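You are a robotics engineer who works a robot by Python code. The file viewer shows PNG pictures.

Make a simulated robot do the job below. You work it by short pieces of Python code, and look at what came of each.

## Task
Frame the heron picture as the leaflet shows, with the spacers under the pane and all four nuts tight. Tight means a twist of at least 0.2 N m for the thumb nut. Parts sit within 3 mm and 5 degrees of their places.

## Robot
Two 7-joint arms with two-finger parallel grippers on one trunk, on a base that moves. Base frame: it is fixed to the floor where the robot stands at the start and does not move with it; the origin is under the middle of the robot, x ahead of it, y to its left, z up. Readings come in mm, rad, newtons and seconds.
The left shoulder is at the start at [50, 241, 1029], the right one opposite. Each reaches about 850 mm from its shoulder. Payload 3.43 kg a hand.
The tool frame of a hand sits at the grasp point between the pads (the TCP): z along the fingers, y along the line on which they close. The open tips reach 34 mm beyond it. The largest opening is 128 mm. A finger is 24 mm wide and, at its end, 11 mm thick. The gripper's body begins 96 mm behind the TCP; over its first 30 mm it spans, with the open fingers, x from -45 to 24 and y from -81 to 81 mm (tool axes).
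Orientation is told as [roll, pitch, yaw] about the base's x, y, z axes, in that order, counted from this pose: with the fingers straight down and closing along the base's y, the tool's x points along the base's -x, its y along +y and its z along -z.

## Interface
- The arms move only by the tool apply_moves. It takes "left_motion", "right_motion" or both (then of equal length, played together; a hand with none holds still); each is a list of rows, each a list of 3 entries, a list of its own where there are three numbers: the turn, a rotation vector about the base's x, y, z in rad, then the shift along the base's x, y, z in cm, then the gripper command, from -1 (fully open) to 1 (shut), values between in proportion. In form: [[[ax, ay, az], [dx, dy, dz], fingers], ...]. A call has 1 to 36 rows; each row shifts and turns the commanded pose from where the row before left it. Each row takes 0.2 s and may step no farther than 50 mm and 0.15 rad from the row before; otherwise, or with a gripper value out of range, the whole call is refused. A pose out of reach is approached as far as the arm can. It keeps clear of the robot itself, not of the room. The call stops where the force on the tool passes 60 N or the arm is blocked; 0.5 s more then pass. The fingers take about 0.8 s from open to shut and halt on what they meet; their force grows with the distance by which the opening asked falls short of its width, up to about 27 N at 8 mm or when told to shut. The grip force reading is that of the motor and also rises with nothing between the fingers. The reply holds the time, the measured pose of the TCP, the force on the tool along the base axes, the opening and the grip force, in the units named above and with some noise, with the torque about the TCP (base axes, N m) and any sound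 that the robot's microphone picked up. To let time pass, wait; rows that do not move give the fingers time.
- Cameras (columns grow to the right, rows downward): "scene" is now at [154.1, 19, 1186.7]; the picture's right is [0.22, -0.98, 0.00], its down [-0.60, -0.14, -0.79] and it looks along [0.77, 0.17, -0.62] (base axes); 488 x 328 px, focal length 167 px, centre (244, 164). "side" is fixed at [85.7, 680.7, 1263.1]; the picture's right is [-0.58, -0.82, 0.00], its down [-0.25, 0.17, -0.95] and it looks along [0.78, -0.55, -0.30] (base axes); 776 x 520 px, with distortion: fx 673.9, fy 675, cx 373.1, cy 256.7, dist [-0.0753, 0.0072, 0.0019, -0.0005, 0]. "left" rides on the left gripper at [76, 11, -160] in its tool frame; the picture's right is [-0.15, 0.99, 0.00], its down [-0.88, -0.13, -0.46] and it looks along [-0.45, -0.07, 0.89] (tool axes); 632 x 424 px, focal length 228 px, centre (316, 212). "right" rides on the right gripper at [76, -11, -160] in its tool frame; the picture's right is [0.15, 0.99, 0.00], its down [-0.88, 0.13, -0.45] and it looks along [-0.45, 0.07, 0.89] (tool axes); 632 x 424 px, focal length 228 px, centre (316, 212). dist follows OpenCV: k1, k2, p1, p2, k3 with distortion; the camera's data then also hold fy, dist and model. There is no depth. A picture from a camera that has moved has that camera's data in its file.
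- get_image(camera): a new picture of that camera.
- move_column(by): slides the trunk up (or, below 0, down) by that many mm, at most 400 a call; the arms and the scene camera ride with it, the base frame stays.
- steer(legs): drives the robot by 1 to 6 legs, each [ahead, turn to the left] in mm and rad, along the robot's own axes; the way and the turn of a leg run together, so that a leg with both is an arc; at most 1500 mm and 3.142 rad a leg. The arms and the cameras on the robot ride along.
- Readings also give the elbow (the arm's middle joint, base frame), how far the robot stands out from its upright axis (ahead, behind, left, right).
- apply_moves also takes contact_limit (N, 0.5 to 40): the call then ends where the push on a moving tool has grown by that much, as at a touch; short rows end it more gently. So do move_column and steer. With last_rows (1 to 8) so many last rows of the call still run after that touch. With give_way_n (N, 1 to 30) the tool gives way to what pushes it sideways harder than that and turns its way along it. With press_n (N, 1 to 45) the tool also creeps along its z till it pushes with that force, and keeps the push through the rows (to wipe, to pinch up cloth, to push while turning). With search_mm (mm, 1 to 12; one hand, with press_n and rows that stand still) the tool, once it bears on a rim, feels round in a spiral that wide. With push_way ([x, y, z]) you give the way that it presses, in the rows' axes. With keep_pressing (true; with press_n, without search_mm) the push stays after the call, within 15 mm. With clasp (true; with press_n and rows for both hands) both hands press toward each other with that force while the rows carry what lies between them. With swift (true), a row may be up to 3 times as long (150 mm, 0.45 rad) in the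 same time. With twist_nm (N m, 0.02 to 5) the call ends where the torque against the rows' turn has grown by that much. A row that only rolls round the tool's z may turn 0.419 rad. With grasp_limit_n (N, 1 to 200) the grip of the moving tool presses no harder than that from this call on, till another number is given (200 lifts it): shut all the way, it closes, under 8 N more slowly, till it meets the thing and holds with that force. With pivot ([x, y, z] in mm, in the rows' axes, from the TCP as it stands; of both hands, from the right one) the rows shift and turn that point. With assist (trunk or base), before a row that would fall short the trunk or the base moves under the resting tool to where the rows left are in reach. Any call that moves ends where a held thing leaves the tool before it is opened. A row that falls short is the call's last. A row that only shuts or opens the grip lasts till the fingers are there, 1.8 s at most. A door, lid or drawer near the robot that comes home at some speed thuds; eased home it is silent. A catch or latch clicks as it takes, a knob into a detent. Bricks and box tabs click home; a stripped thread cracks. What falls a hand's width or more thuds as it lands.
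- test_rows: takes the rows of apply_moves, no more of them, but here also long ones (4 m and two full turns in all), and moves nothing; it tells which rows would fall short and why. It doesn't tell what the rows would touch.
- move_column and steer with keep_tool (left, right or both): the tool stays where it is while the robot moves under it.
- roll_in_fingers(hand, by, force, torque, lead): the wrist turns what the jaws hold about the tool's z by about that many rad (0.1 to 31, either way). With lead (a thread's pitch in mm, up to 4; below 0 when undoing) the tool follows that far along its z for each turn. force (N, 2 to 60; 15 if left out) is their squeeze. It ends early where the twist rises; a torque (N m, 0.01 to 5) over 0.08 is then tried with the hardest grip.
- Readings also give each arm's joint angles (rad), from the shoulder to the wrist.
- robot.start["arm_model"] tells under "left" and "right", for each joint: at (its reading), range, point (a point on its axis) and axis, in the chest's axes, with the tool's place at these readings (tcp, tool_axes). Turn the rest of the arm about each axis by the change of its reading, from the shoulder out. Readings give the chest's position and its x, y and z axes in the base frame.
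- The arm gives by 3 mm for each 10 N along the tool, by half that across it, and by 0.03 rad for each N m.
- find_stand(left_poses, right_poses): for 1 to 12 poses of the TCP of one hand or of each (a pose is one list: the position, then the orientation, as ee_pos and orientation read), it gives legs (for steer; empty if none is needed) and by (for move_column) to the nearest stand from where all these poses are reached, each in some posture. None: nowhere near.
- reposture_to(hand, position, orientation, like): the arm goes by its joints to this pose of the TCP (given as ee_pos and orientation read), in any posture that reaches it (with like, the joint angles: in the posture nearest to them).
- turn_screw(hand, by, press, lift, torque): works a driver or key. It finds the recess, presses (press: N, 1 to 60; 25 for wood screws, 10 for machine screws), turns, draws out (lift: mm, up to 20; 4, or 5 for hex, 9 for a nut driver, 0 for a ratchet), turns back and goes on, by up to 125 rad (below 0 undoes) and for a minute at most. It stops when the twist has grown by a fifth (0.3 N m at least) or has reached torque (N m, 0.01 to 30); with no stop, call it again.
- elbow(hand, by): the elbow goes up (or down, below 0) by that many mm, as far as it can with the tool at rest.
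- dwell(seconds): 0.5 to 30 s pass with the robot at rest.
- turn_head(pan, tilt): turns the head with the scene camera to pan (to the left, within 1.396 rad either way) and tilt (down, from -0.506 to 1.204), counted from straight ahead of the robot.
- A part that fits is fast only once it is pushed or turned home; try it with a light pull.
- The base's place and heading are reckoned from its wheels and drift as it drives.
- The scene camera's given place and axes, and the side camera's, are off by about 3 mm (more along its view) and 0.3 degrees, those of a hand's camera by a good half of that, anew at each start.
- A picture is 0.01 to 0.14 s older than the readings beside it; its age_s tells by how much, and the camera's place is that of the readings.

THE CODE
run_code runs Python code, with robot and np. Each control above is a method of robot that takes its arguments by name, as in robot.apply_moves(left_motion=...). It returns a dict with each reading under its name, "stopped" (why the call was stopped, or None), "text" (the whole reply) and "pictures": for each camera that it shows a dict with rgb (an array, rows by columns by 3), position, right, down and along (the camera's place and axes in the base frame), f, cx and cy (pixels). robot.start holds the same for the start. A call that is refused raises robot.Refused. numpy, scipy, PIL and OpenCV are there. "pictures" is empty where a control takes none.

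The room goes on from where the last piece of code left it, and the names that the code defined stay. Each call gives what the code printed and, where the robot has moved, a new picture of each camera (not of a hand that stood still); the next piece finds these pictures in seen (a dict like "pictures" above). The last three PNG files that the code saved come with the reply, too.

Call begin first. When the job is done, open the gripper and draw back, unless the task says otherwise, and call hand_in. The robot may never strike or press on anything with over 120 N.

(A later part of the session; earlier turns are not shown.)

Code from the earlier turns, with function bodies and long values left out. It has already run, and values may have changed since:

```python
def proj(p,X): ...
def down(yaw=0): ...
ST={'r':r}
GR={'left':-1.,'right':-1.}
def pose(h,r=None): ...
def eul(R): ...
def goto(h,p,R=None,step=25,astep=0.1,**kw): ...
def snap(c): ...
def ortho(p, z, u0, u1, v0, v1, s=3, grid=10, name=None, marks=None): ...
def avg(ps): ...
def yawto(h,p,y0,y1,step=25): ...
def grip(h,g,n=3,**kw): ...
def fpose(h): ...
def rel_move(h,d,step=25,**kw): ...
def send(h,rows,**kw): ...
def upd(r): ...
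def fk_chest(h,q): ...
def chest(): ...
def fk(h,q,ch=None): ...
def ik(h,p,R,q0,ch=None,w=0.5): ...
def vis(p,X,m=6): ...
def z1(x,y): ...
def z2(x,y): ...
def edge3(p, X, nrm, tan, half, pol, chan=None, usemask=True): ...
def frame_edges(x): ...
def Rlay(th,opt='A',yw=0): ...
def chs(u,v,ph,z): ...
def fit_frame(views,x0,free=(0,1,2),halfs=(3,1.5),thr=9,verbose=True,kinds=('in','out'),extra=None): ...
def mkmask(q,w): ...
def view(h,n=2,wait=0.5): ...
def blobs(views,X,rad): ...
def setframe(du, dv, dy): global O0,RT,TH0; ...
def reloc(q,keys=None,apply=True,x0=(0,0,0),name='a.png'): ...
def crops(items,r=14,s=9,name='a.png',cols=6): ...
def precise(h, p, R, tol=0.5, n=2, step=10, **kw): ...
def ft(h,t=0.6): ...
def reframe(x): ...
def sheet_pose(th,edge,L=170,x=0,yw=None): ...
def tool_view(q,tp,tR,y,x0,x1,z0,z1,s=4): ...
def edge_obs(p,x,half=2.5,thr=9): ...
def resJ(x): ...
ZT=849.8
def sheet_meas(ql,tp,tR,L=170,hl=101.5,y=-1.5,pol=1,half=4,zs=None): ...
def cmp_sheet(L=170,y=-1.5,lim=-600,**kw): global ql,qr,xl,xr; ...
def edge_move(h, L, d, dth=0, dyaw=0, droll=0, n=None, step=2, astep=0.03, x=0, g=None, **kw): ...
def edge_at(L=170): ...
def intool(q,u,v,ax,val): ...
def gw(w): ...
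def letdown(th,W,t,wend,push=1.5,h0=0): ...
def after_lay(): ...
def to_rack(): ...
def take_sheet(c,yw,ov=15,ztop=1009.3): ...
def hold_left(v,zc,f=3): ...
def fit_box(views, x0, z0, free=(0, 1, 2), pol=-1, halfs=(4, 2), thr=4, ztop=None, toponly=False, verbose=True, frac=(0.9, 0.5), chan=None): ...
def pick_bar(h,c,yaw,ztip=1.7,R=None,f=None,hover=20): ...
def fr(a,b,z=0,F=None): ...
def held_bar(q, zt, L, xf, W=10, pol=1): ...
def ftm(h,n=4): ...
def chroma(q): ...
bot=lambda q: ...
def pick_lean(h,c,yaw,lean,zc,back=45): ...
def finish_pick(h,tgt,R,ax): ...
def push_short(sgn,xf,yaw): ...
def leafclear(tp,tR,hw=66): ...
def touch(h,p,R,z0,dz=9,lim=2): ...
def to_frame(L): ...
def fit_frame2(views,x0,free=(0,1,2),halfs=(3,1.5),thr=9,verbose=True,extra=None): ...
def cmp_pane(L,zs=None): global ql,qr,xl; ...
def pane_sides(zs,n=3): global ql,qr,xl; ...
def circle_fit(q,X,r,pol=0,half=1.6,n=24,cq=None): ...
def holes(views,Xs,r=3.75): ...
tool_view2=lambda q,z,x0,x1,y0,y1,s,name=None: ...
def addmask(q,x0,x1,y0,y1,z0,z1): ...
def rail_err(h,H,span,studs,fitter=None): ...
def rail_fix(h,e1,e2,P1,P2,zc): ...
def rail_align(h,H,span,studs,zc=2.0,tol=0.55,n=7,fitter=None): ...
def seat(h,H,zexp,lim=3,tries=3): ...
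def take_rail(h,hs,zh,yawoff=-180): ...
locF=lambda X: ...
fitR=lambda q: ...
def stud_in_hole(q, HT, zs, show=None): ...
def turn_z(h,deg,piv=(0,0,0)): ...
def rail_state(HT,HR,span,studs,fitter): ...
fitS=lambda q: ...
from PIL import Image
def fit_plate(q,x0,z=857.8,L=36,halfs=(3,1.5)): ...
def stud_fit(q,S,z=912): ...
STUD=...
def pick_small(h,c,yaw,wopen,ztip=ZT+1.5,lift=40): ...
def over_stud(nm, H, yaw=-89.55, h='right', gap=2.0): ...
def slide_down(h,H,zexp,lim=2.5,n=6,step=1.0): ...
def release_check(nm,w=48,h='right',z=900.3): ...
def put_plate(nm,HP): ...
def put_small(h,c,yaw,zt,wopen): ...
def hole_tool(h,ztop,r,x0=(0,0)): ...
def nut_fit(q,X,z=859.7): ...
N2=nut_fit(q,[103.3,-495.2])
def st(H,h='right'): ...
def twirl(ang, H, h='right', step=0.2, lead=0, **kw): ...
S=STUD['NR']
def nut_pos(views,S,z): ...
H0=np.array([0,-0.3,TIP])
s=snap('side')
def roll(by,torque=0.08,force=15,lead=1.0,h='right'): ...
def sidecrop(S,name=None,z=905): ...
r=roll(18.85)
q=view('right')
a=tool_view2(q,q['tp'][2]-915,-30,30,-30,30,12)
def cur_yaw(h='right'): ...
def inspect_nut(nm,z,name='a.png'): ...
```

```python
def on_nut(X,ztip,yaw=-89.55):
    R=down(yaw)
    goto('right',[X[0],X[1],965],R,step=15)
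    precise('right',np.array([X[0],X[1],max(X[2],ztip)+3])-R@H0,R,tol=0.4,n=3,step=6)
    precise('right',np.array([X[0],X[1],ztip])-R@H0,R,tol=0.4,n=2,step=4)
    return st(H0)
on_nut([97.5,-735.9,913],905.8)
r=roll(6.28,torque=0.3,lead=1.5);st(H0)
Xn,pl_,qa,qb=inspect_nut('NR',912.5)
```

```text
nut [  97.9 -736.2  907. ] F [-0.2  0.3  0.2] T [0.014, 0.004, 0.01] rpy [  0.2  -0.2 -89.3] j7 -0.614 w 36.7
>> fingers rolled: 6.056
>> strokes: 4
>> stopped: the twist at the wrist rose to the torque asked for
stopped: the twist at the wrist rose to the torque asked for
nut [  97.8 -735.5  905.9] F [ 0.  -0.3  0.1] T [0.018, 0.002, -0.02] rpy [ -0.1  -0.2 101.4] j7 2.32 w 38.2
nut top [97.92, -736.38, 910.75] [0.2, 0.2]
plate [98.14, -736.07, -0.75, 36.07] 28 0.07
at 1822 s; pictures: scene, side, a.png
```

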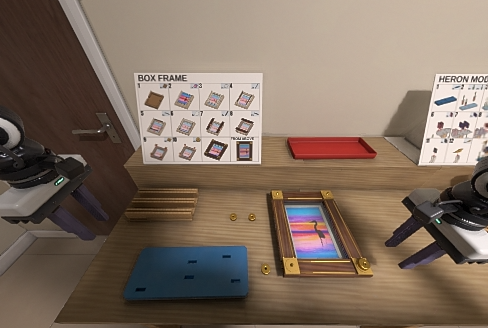

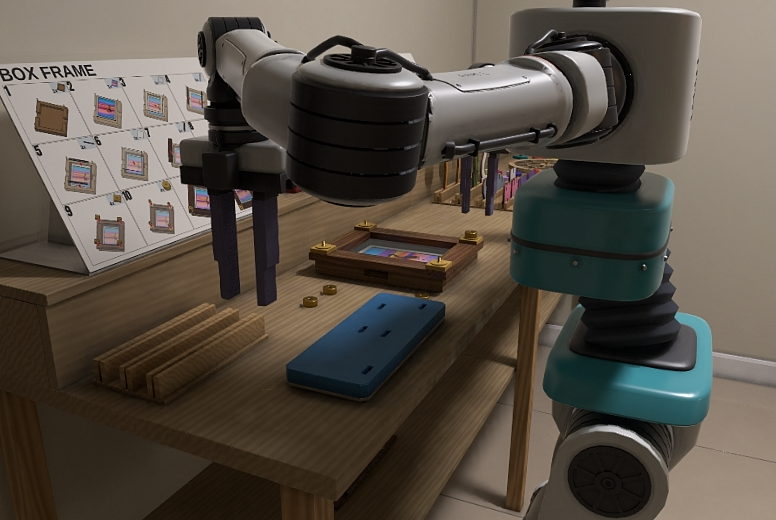

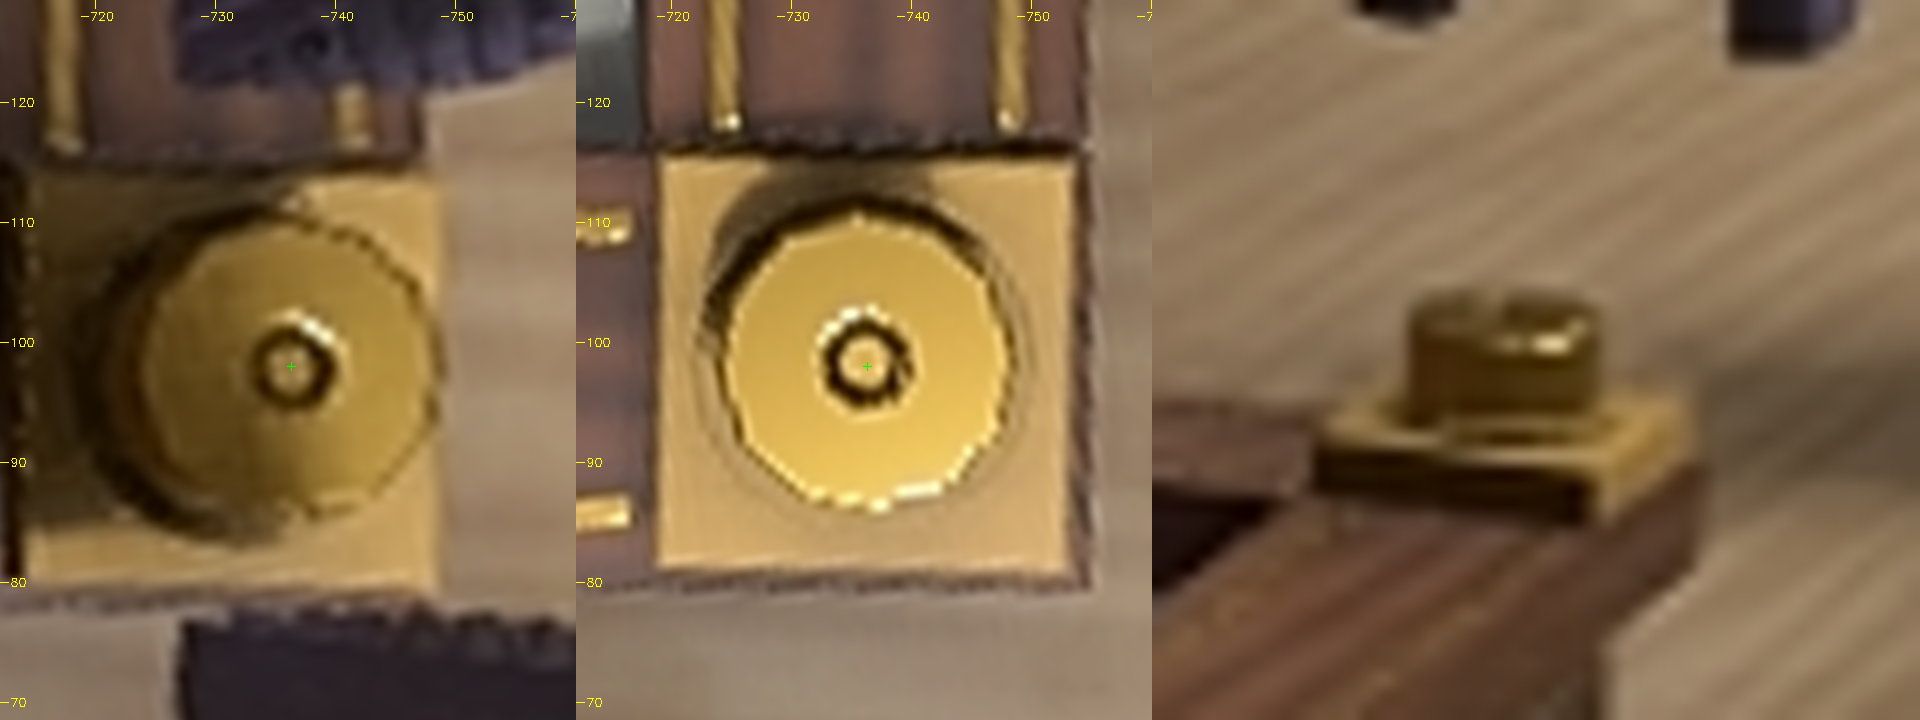

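```python
Nf=nut_fit(qb,Xn,912.5)
on_nut([98.0,-736.2,913],905.3,yaw=-90+Nf[2])
grip('right',1,2);X,F,T=st(H0);T0=T[2]
ims=[tool_view2(view('right'),pose('right')[0][2]-912.5,-22,22,-18,18,10)]
for i in range(8):
    send('right',[[[0,0,-0.012],[0,0,0],1]]);X,F,T=st(H0)
    if T[2]>0.26: break
ims.append(tool_view2(view('right'),pose('right')[0][2]-912.5,-22,22,-18,18,10))
Image.fromarray(np.hstack(ims)).save('a.png')
```

```text
nut [98.14, -736.35, 912.5] hole r 3.63 R 11.75 {8: np.float64(0.01), 10: np.float64(0.03), 12: np.float64(0.18), 16: np.float64(0.03), 18: np.float64(0.05)} flat -11.1
nut [  98.4 -735.4  905.8] F [-0.1 -0.1 -0. ] T [0.011, -0.0, -0.005] rpy [  -0.    -0.  -101.5] j7 -0.407 w 38.2
nut [  98.3 -735.4  905.8] F [ 0.2 -0.1 -0. ] T [0.045, -0.002, 0.03] rpy [  -0.    -0.  -101.5] j7 -0.407 w 23.8
nut [  97.2 -734.8  905.8] F [0.  1.9 2.5] T [0.068, 0.083, 0.12] rpy [  -0.2    0.1 -101.8] j7 -0.403 w 23.8
nut [  97.2 -734.7  905.5] F [-0.   0.1  3. ] T [-0.006, 0.02, 0.145] rpy [  -0.1    0.2 -102.4] j7 -0.393 w 23.8
nut [  97.3 -735.1  905.5] F [-0.   0.3  2.8] T [0.026, 0.037, 0.11] rpy [  -0.1    0.1 -103.3] j7 -0.377 w 23.8
nut [  97.6 -735.4  905.5] F [0.1 0.2 2.5] T [0.01, 0.04, 0.125] rpy [  -0.1    0.1 -103.8] j7 -0.368 w 23.8
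nut [  97.6 -735.6  905.5] F [0.  0.1 2.7] T [0.019, 0.024, 0.125] rpy [  -0.     0.1 -104.7] j7 -0.353 w 23.8
nut [  97.3 -735.4  905. ] F [0.1 0.  2.6] T [0.017, 0.042, 0.125] rpy [  -0.     0.  -105.1] j7 -0.346 w 23.8
nut [  97.1 -735.5  905.2] F [0.  0.  2.6] T [0.0, 0.0, 0.095] rpy [  -0.1   -0.  -106. ] j7 -0.33 w 23.8
nut [  97.3 -735.2  905.6] F [-0.3  0.4  2.7] T [0.009, 0.069, 0.13] rpy [  -0.     0.  -106.4] j7 -0.321 w 23.8
at 1850 s; pictures: scene, right, side, a.png
```

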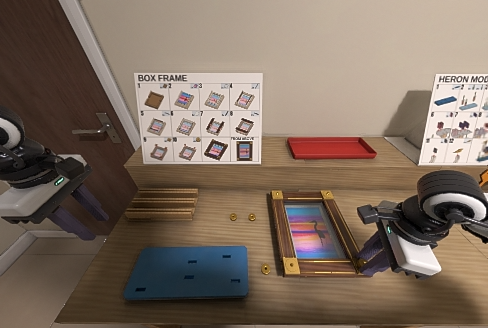

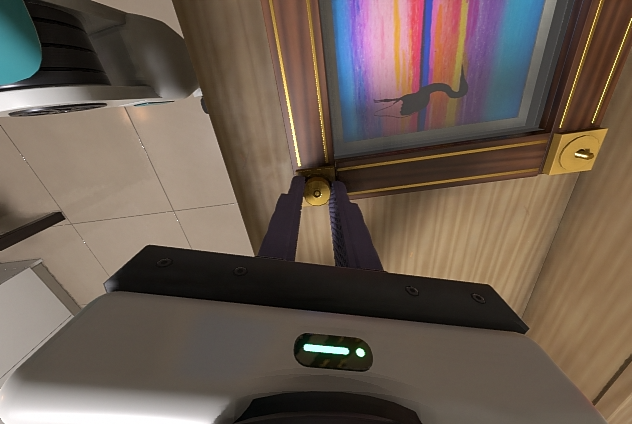

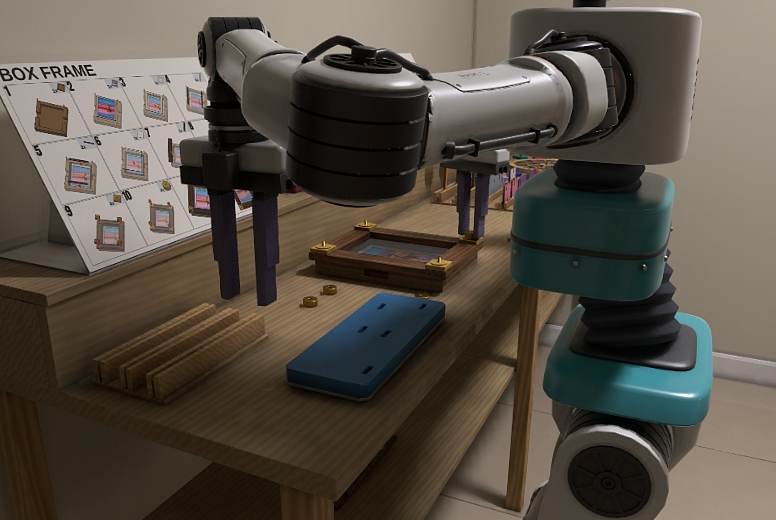

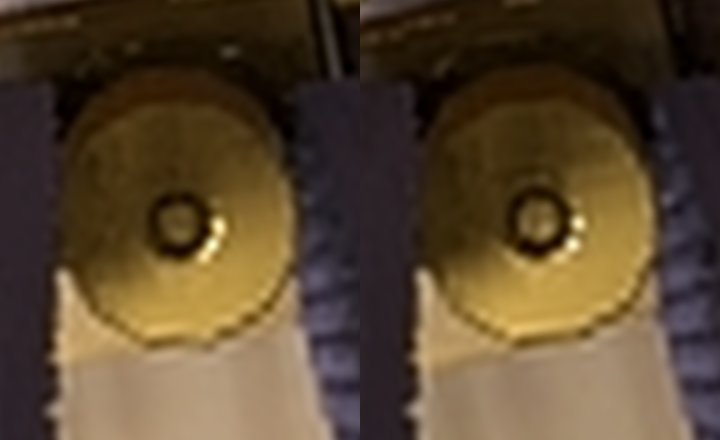

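```python
grip('right',gw(38),3)
qb0=qb
Xn,pl_,qa,qb=inspect_nut('NR',912.5)
print(nut_fit(qb0,Xn,912.5),nut_fit(qb,Xn,912.5))
Image.fromarray(np.hstack([ortho(w,912.5,S[0]-20,S[0]+20,S[1]-20,S[1]+20,18,10) for w in(qb0,qb)])).save('b.png')
```

```text
nut top [97.4, -736.02, 911.71] [0.27, 0.27]
plate [97.07, -735.8, -1.7, 36.07] 28 0.05
nut [98.12, -736.36, 912.5] hole r 3.62 R 11.75 {8: np.float64(0.01), 10: np.float64(0.03), 12: np.float64(0.18), 16: np.float64(0.02), 18: np.float64(0.04)} flat -11.4
nut [97.13, -736.06, 912.5] hole r 3.57 R 11.73 {8: np.float64(0.01), 10: np.float64(0.04), 12: np.float64(0.14), 16: np.float64(0.03), 18: np.float64(0.01)} flat -14.6
[  98.1 -736.4  -11.4] [  97.1 -736.1  -14.6]
at 1856 s; pictures: scene, right, side, a.png, b.png
```

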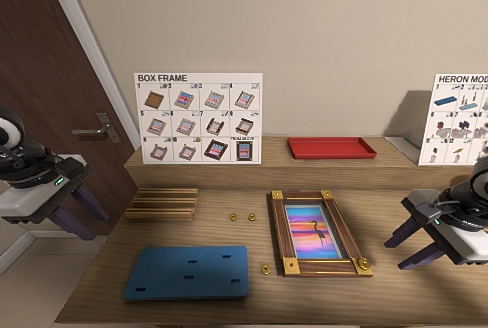

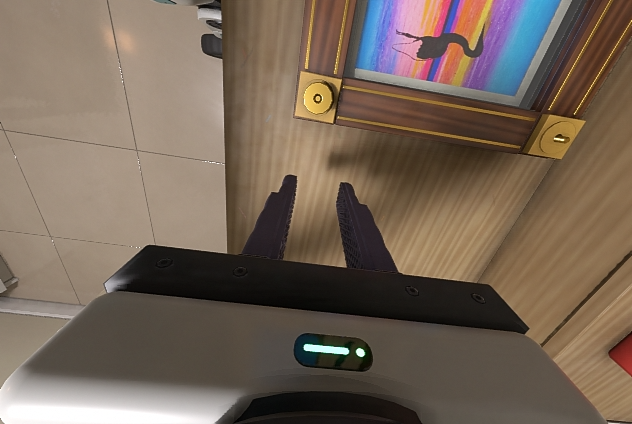

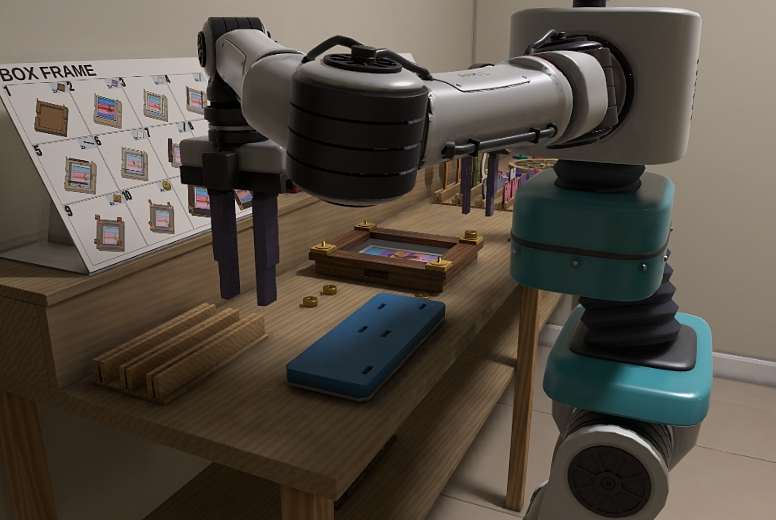

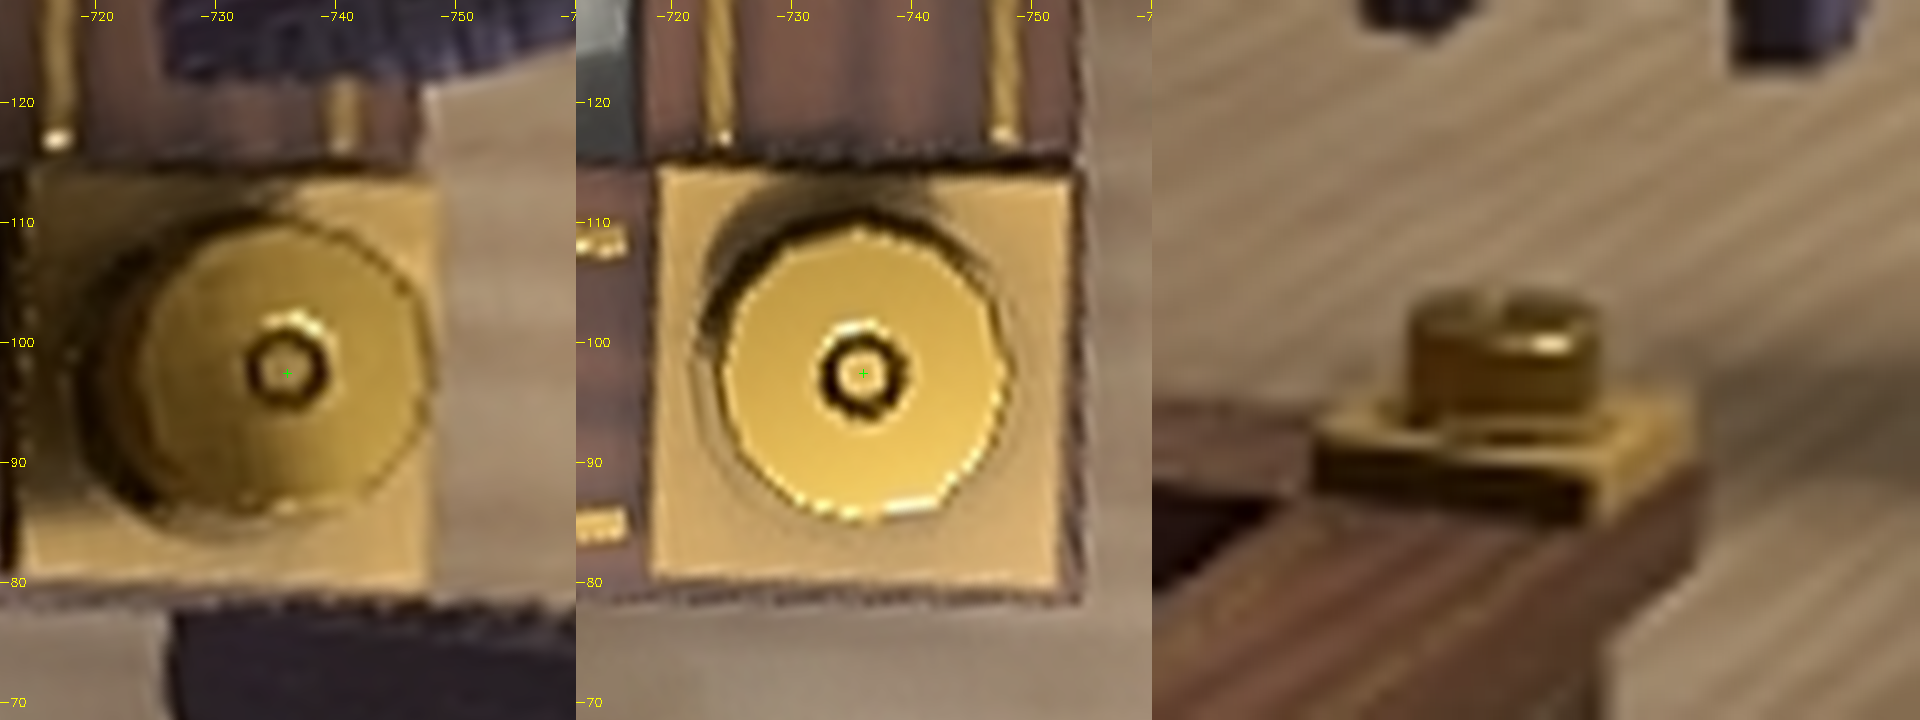

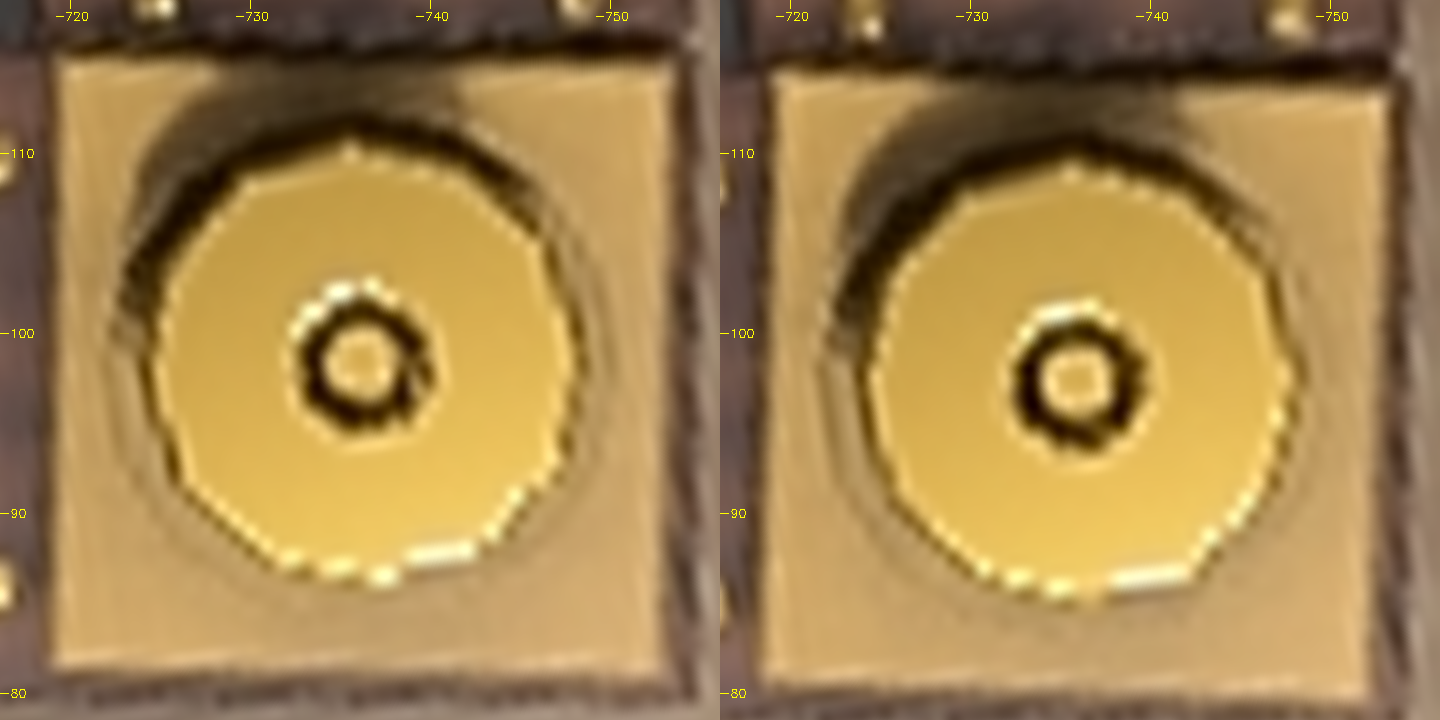

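```python
def twist_test(nm_,n=12,step=0.02):
    y0=ST['r']['right_joint angles'][6];t0=ST['r']['time']
    r=upd(robot.apply_moves(right_motion=[[[0,0,-step],[0,0,0],1]]*n,twist_nm=nm_))
    print('turned',round(r['right_joint angles'][6]-y0,3),'in',round(r['time']-t0,1),'s; torque',r['right_wrist_torque'],'F',r['right_force'],'w',r['right_opening'],'|',r['stopped'])
    return r
on_nut([97.6,-736.1,913],905.0,yaw=-90-14.6)
grip('right',1,2);st(H0)
r=twist_test(0.25)
grip('right',gw(38),3)
Xn,pl_,qa,qb=inspect_nut('NR',912.5);print(nut_fit(qb,Xn,912.5))
```

```text
nut [  96.4 -735.9  906.7] F [0.2 0.  0.2] T [0.02, -0.005, 0.005] rpy [  -0.3   -0.2 -104.8] j7 -0.349 w 37.6
nut [  96.9 -736.   906.7] F [ 1.5 -0.4  0.5] T [0.007, -0.061, -0.025] rpy [  -0.2   -0.2 -104.8] j7 -0.349 w 24.2
turned 0.239 in 3.0 s; torque [0.01, -0.05, 0.04] F [3.2, 0.7, -0.2] w 23.0 | None
nut top [97.1, -734.91, 914.14] [0.42, 0.42]
plate [97.5, -734.63, -1.93, 36.18] 28 0.04
nut [97.52, -734.89, 912.5] hole r 3.6 R 11.74 {8: np.float64(0.05), 10: np.float64(0.07), 12: np.float64(0.14), 16: np.float64(0.04), 18: np.float64(0.04)} flat 14.3
[  97.5 -734.9   14.3]
at 1878 s; pictures: scene, side, a.png
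```

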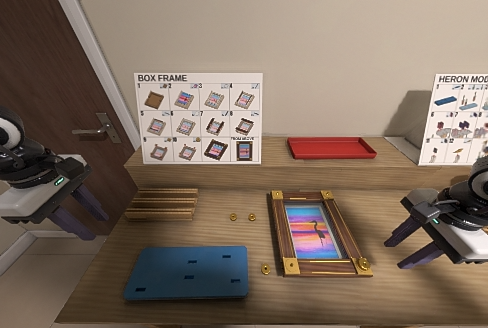

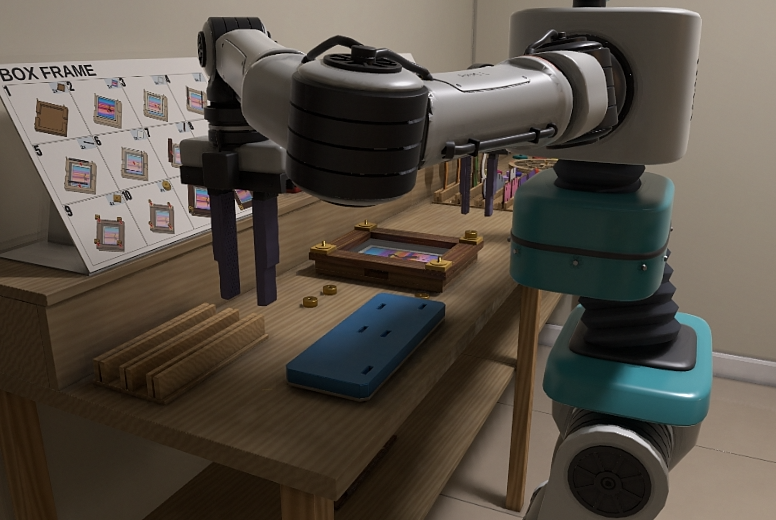

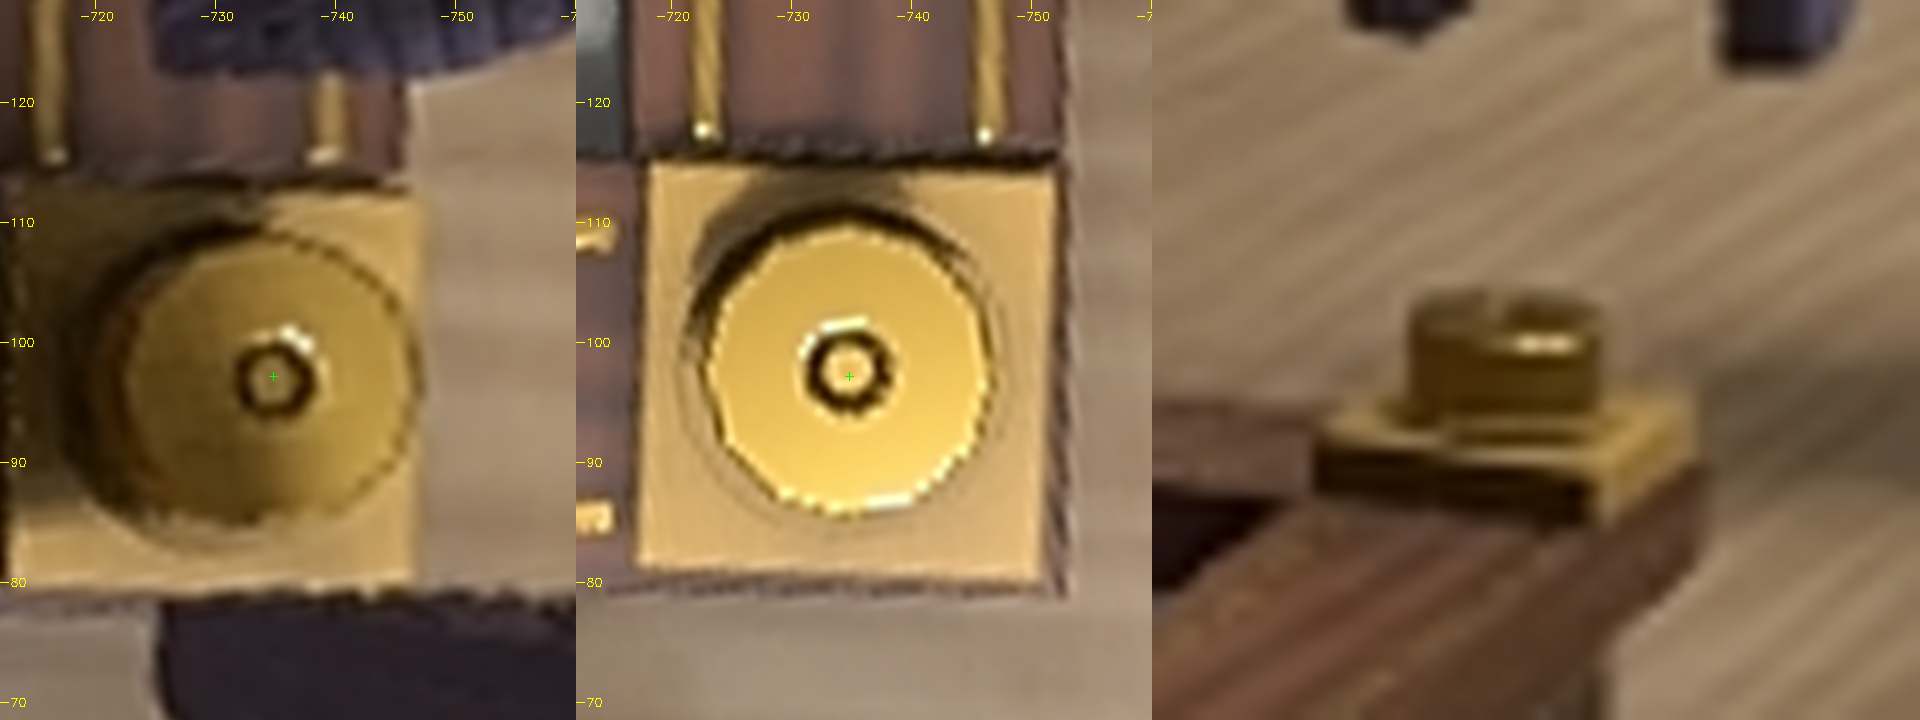

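```python
on_nut([97.5,-735.5,913],904.8,yaw=-118.0)
grip('right',1,2);st(H0)
r=twist_test(0.3,n=20,step=0.012)
r=upd(robot.dwell(seconds=0.5));print(r['right_wrist_torque'],r['right_opening'],r['right_joint angles'][6])
grip('right',gw(38),3)
Xn,pl_,qa,qb=inspect_nut('NR',912.5);print(nut_fit(qb,Xn,912.5))
```

```text
nut [  97.9 -735.4  904.7] F [ 0.1  0.1 -0.1] T [-0.006, 0.032, 0.025] rpy [   0.    -0.3 -118. ] j7 -0.115 w 38.4
nut [  97.6 -735.3  904.8] F [-1.3  0.4  0.3] T [0.024, 0.055, -0.01] rpy [  -0.    -0.3 -118.1] j7 -0.115 w 23.4
turned 0.185 in 4.6 s; torque [-0.01, -0.03, -0.08] F [0.0, 1.1, 0.4] w 22.7 | stopped in row 17 (right hand): the torque grew by the amount asked; the commanded pose is now the measured one
[0.01, 0.0, -0.08] 22.7 0.068
nut top [97.02, -735.53, 915.9] [0.11, 0.11]
plate [96.87, -735.32, -2.1, 36.09] 28 0.08
nut [96.93, -735.56, 912.5] hole r 3.56 R 11.71 {8: np.float64(0.04), 10: np.float64(0.03), 12: np.float64(0.15), 16: np.float64(0.0), 18: np.float64(0.03)} flat 14.5
[  96.9 -735.6   14.5]
at 1903 s; pictures: scene, side, a.png
```

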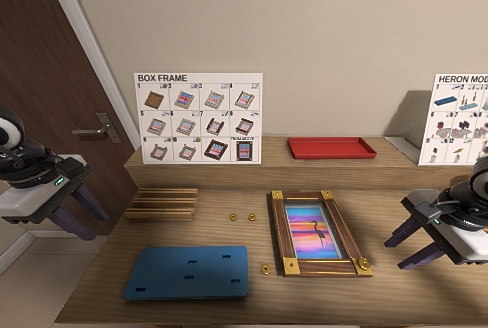

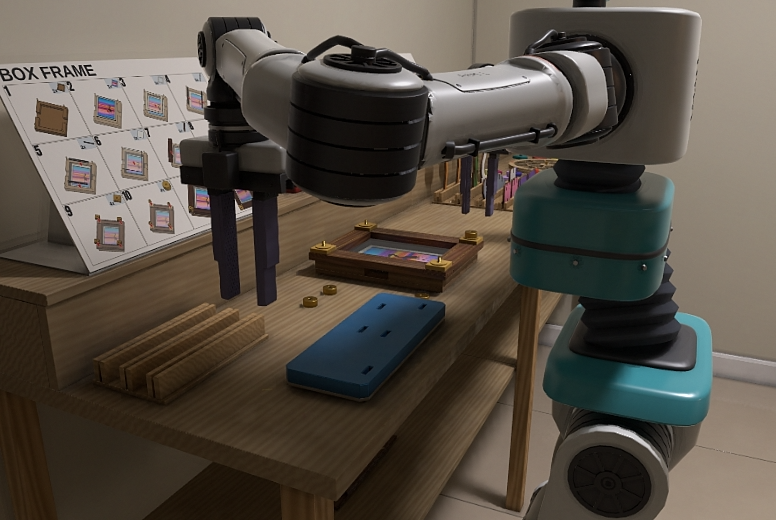

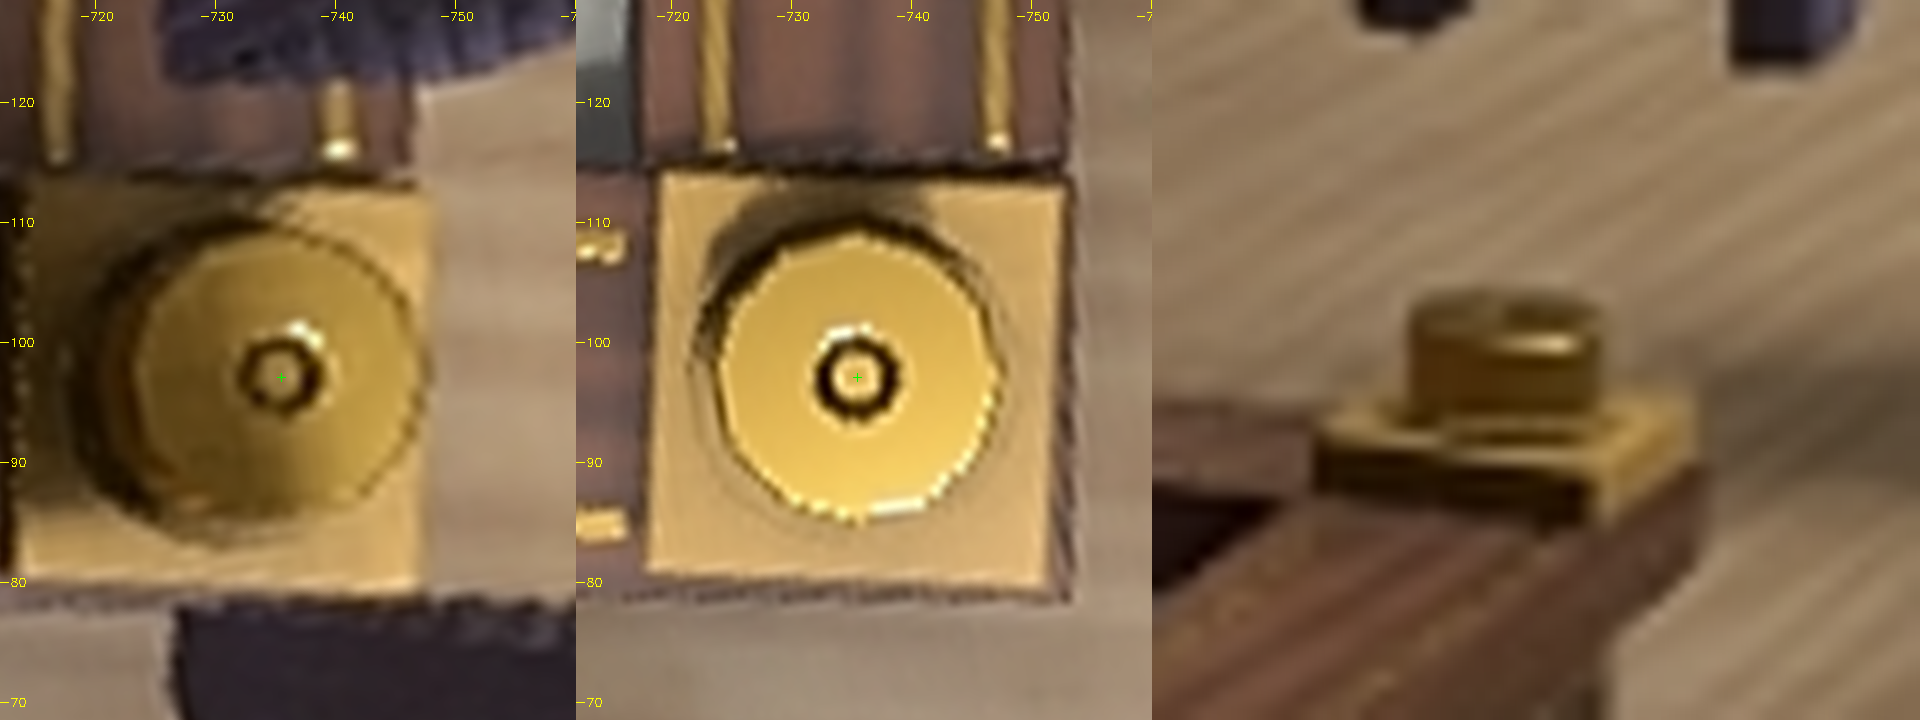

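```python
def get_nut(N):
    grip('right',gw(40),2)
    goto('right',[N[0]+8,N[1]-40,985],down(-90))
    goto('right',[N[0]+8,N[1]-30,952],down(-90),step=15)
    q=view('right');N=nut_fit(q,N)
    pp=pick_small('right',N,-90+N[2],40,ztip=ZT+2.4)
    t,a=hole_tool('right',pp[2]-859.7,3.3)
    Image.fromarray(a).save('a.png')
    assert abs(t[0])<1.8 and abs(t[1]+0.3)<0.6
    rel_move('right',[0,0,55])
    return np.array([t[0],-0.3,pp[2]-ZT])
def nut_on(nm,HN):
    over_stud(nm,HN,gap=2.5)
    for i in range(4):
        p,R,q=fpose('right');z=(p+R@HN)[2]
        r=rel_move('right',[0,0,907-z],step=0.5,contact_limit=2.5)
        X,F,T=st(HN)
        if X[2]<909.3 or not r['stopped']: break
        f=np.linalg.norm(F[:2])
        if f>0.7: rel_move('right',np.r_[F[:2]/f*(0.3+0.15*f),0],step=2)
    return X
HN=get_nut(N2)
X=nut_on('FL',HN)
q=view('right');tool_view2(q,HN[2]-9.9,-25,25,-25,25,12,'b.png')
```

```text
nut [103.28, -495.33, 859.7] hole r 3.46 R 11.85 {8: np.float64(0.01), 10: np.float64(0.04), 12: np.float64(0.15), 16: np.float64(0.02), 18: np.float64(0.03)} flat 1.5
at [ 103.7 -497.1  884.9] tip 850.6 None
grip ([-0.17, 0.23, 0.03], [0.01, 0.03, 0.01], 23.8, 27.3)
lifted ([0.01, 0.12, -0.32], [-0.03, -0.01, 0.01], 23.8, 27.0)
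hole [1.77, -0.3, 25.15] [3.35, 24.0, 0.1]
stud [327.25, -555.31, 912.0] 1.82 24 0.07
stud [327.23, -555.38, 912.0] 1.83 24 0.08
err [0.4 1.4 1.7] [ -0.3   0.1 -89.6]
nut [ 326.4 -555.   906.9] F [-0.3  0.3 -2.5] T [0.004, -0.014, -0.01] rpy [ -0.3   0.1 -89.5] j7 -0.668 w 23.8
at 1936 s; pictures: scene, right, side, a.png, b.png
```

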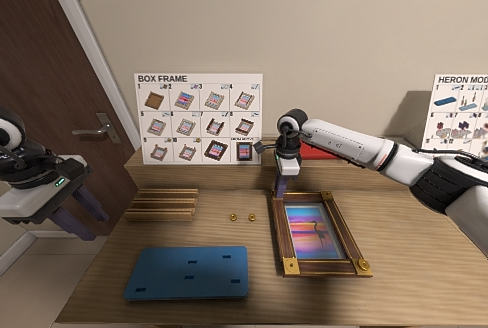

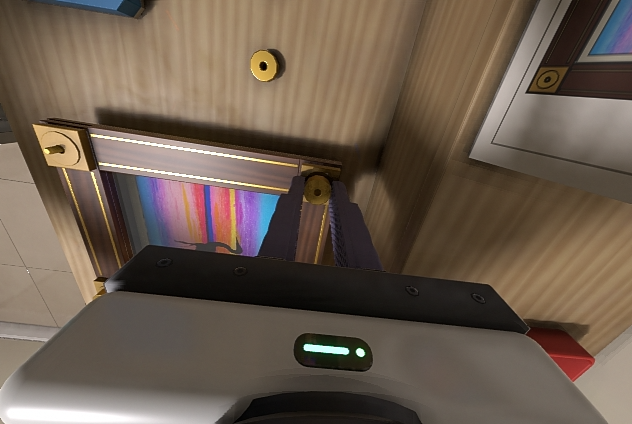

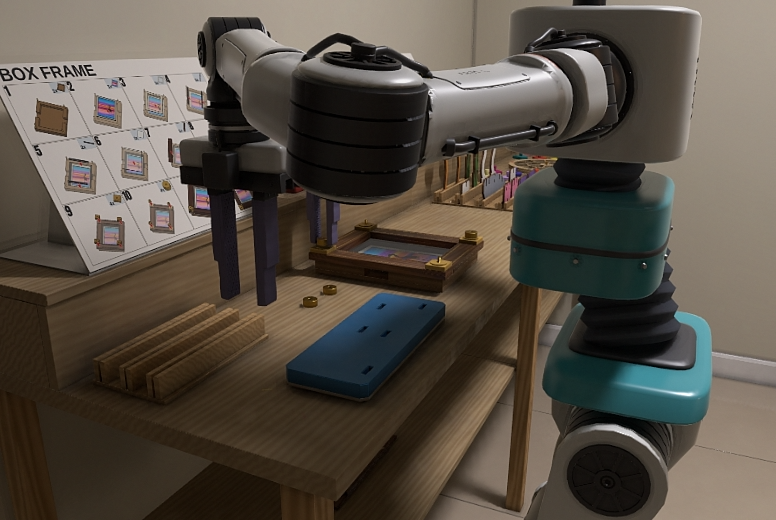

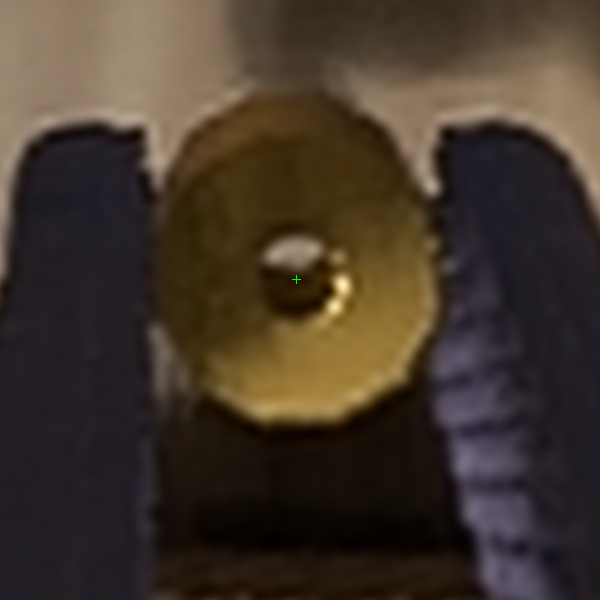

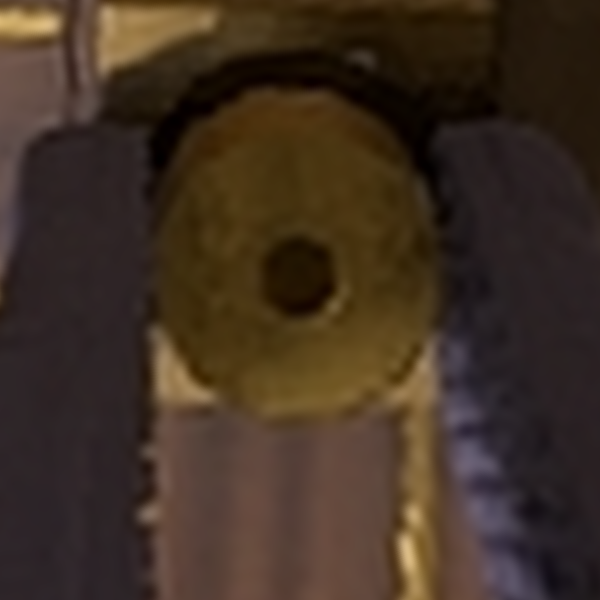

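```python
def regrip_roll(nm,X,by=25,torque=0.3,force=20):
    grip('right',gw(38),3)
    R=down(-89.55);c=0.5*(X[:2]+STUD[nm][:2])
    precise('right',np.array([c[0],c[1],X[2]+2.8])-R@H0,R,tol=0.4,n=3,step=3)
    st(H0)
    r=roll(by,torque=torque,force=force,lead=1.25);st(H0);return r
r=regrip_roll('FL',X,by=12.6)
q=view('right');a=tool_view2(q,q['tp'][2]-914,-30,30,-30,30,12)
Image.fromarray(np.hstack([a,sidecrop(STUD['FL'])])).save('a.png')
```

```text
nut [ 325.8 -555.4  909.9] F [ 0.   0.  -0.2] T [-0.009, -0.006, 0.025] rpy [  0.1   0.1 -89.6] j7 -0.66 w 37.8
>> fingers rolled: 12.601
>> strokes: 5
stopped: None
nut [ 326.  -556.   907.8] F [ 0.2  0.1 -0.2] T [-0.002, -0.004, -0.04] rpy [-0.2 -0.2 88.2] j7 2.498 w 38.0
at 1984 s; pictures: scene, right, side, a.png
```

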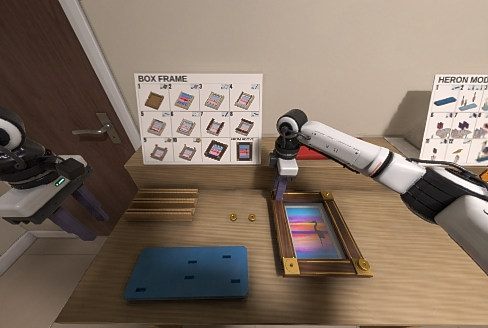

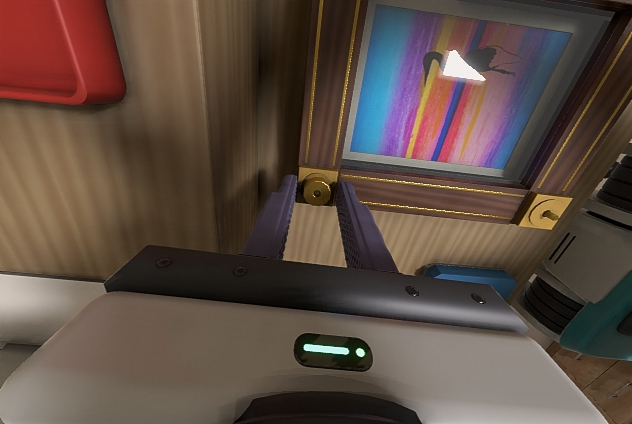

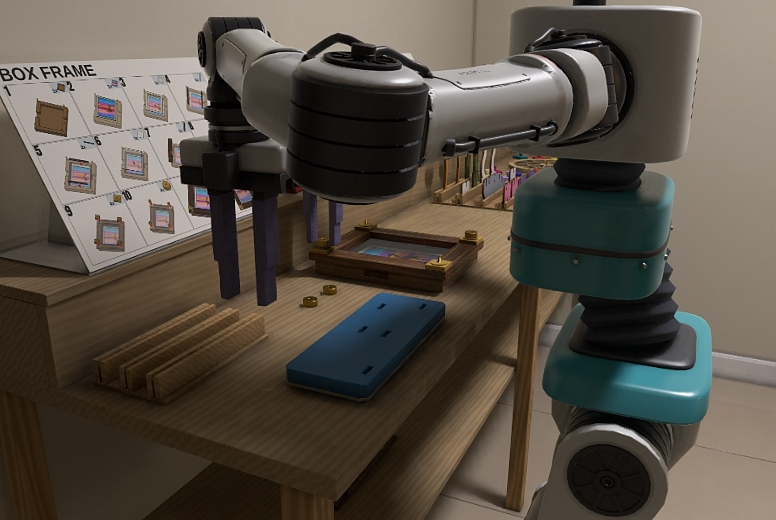

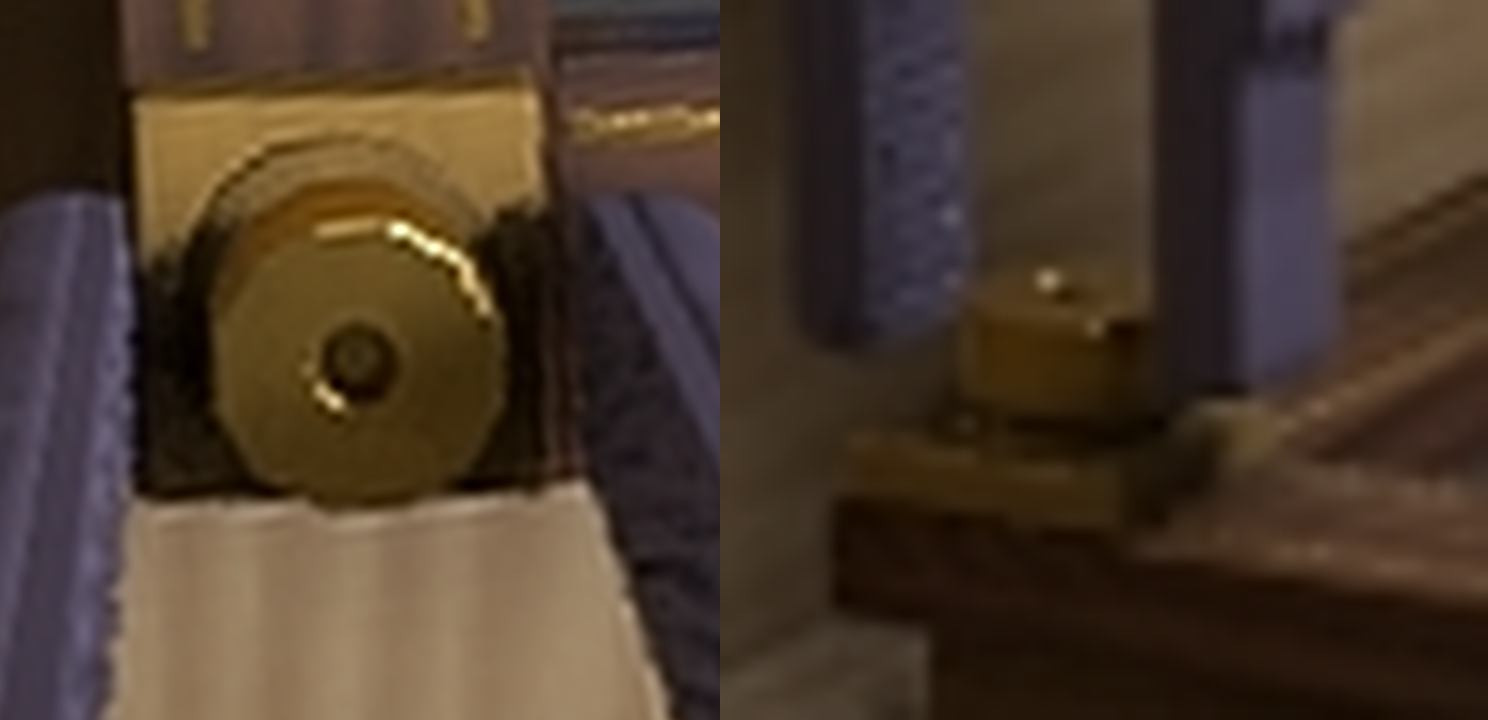

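```python
r=roll(17,torque=0.3,force=27,lead=1.25);st(H0)
Xn,pl_,qa,qb=inspect_nut('FL',912.5);print(nut_fit(qb,Xn,912.5))
```

```text
>> fingers rolled: 12.043
>> strokes: 6
>> stopped: it turns too hard, or the strokes slip, at about 0.25 N m
stopped: it turns too hard, or the strokes slip, at about 0.25 N m
nut [ 327.8 -555.4  905.7] F [-0.2 -0.1 -0. ] T [-0.023, -0.01, -0.005] rpy [ -0.4   0.1 112.2] j7 2.091 w 37.4
nut top [326.93, -555.33, 915.01] [0.03, 0.03]
plate [327.71, -555.32, -0.62, 36.11] 28 0.01
nut [326.92, -555.37, 912.5] hole r 3.46 R 11.83 {8: np.float64(0.02), 10: np.float64(0.03), 12: np.float64(0.16), 16: np.float64(0.05), 18: np.float64(0.01)} flat -1.6
[ 326.9 -555.4   -1.6]
at 2047 s; pictures: scene, right, side, a.png
```

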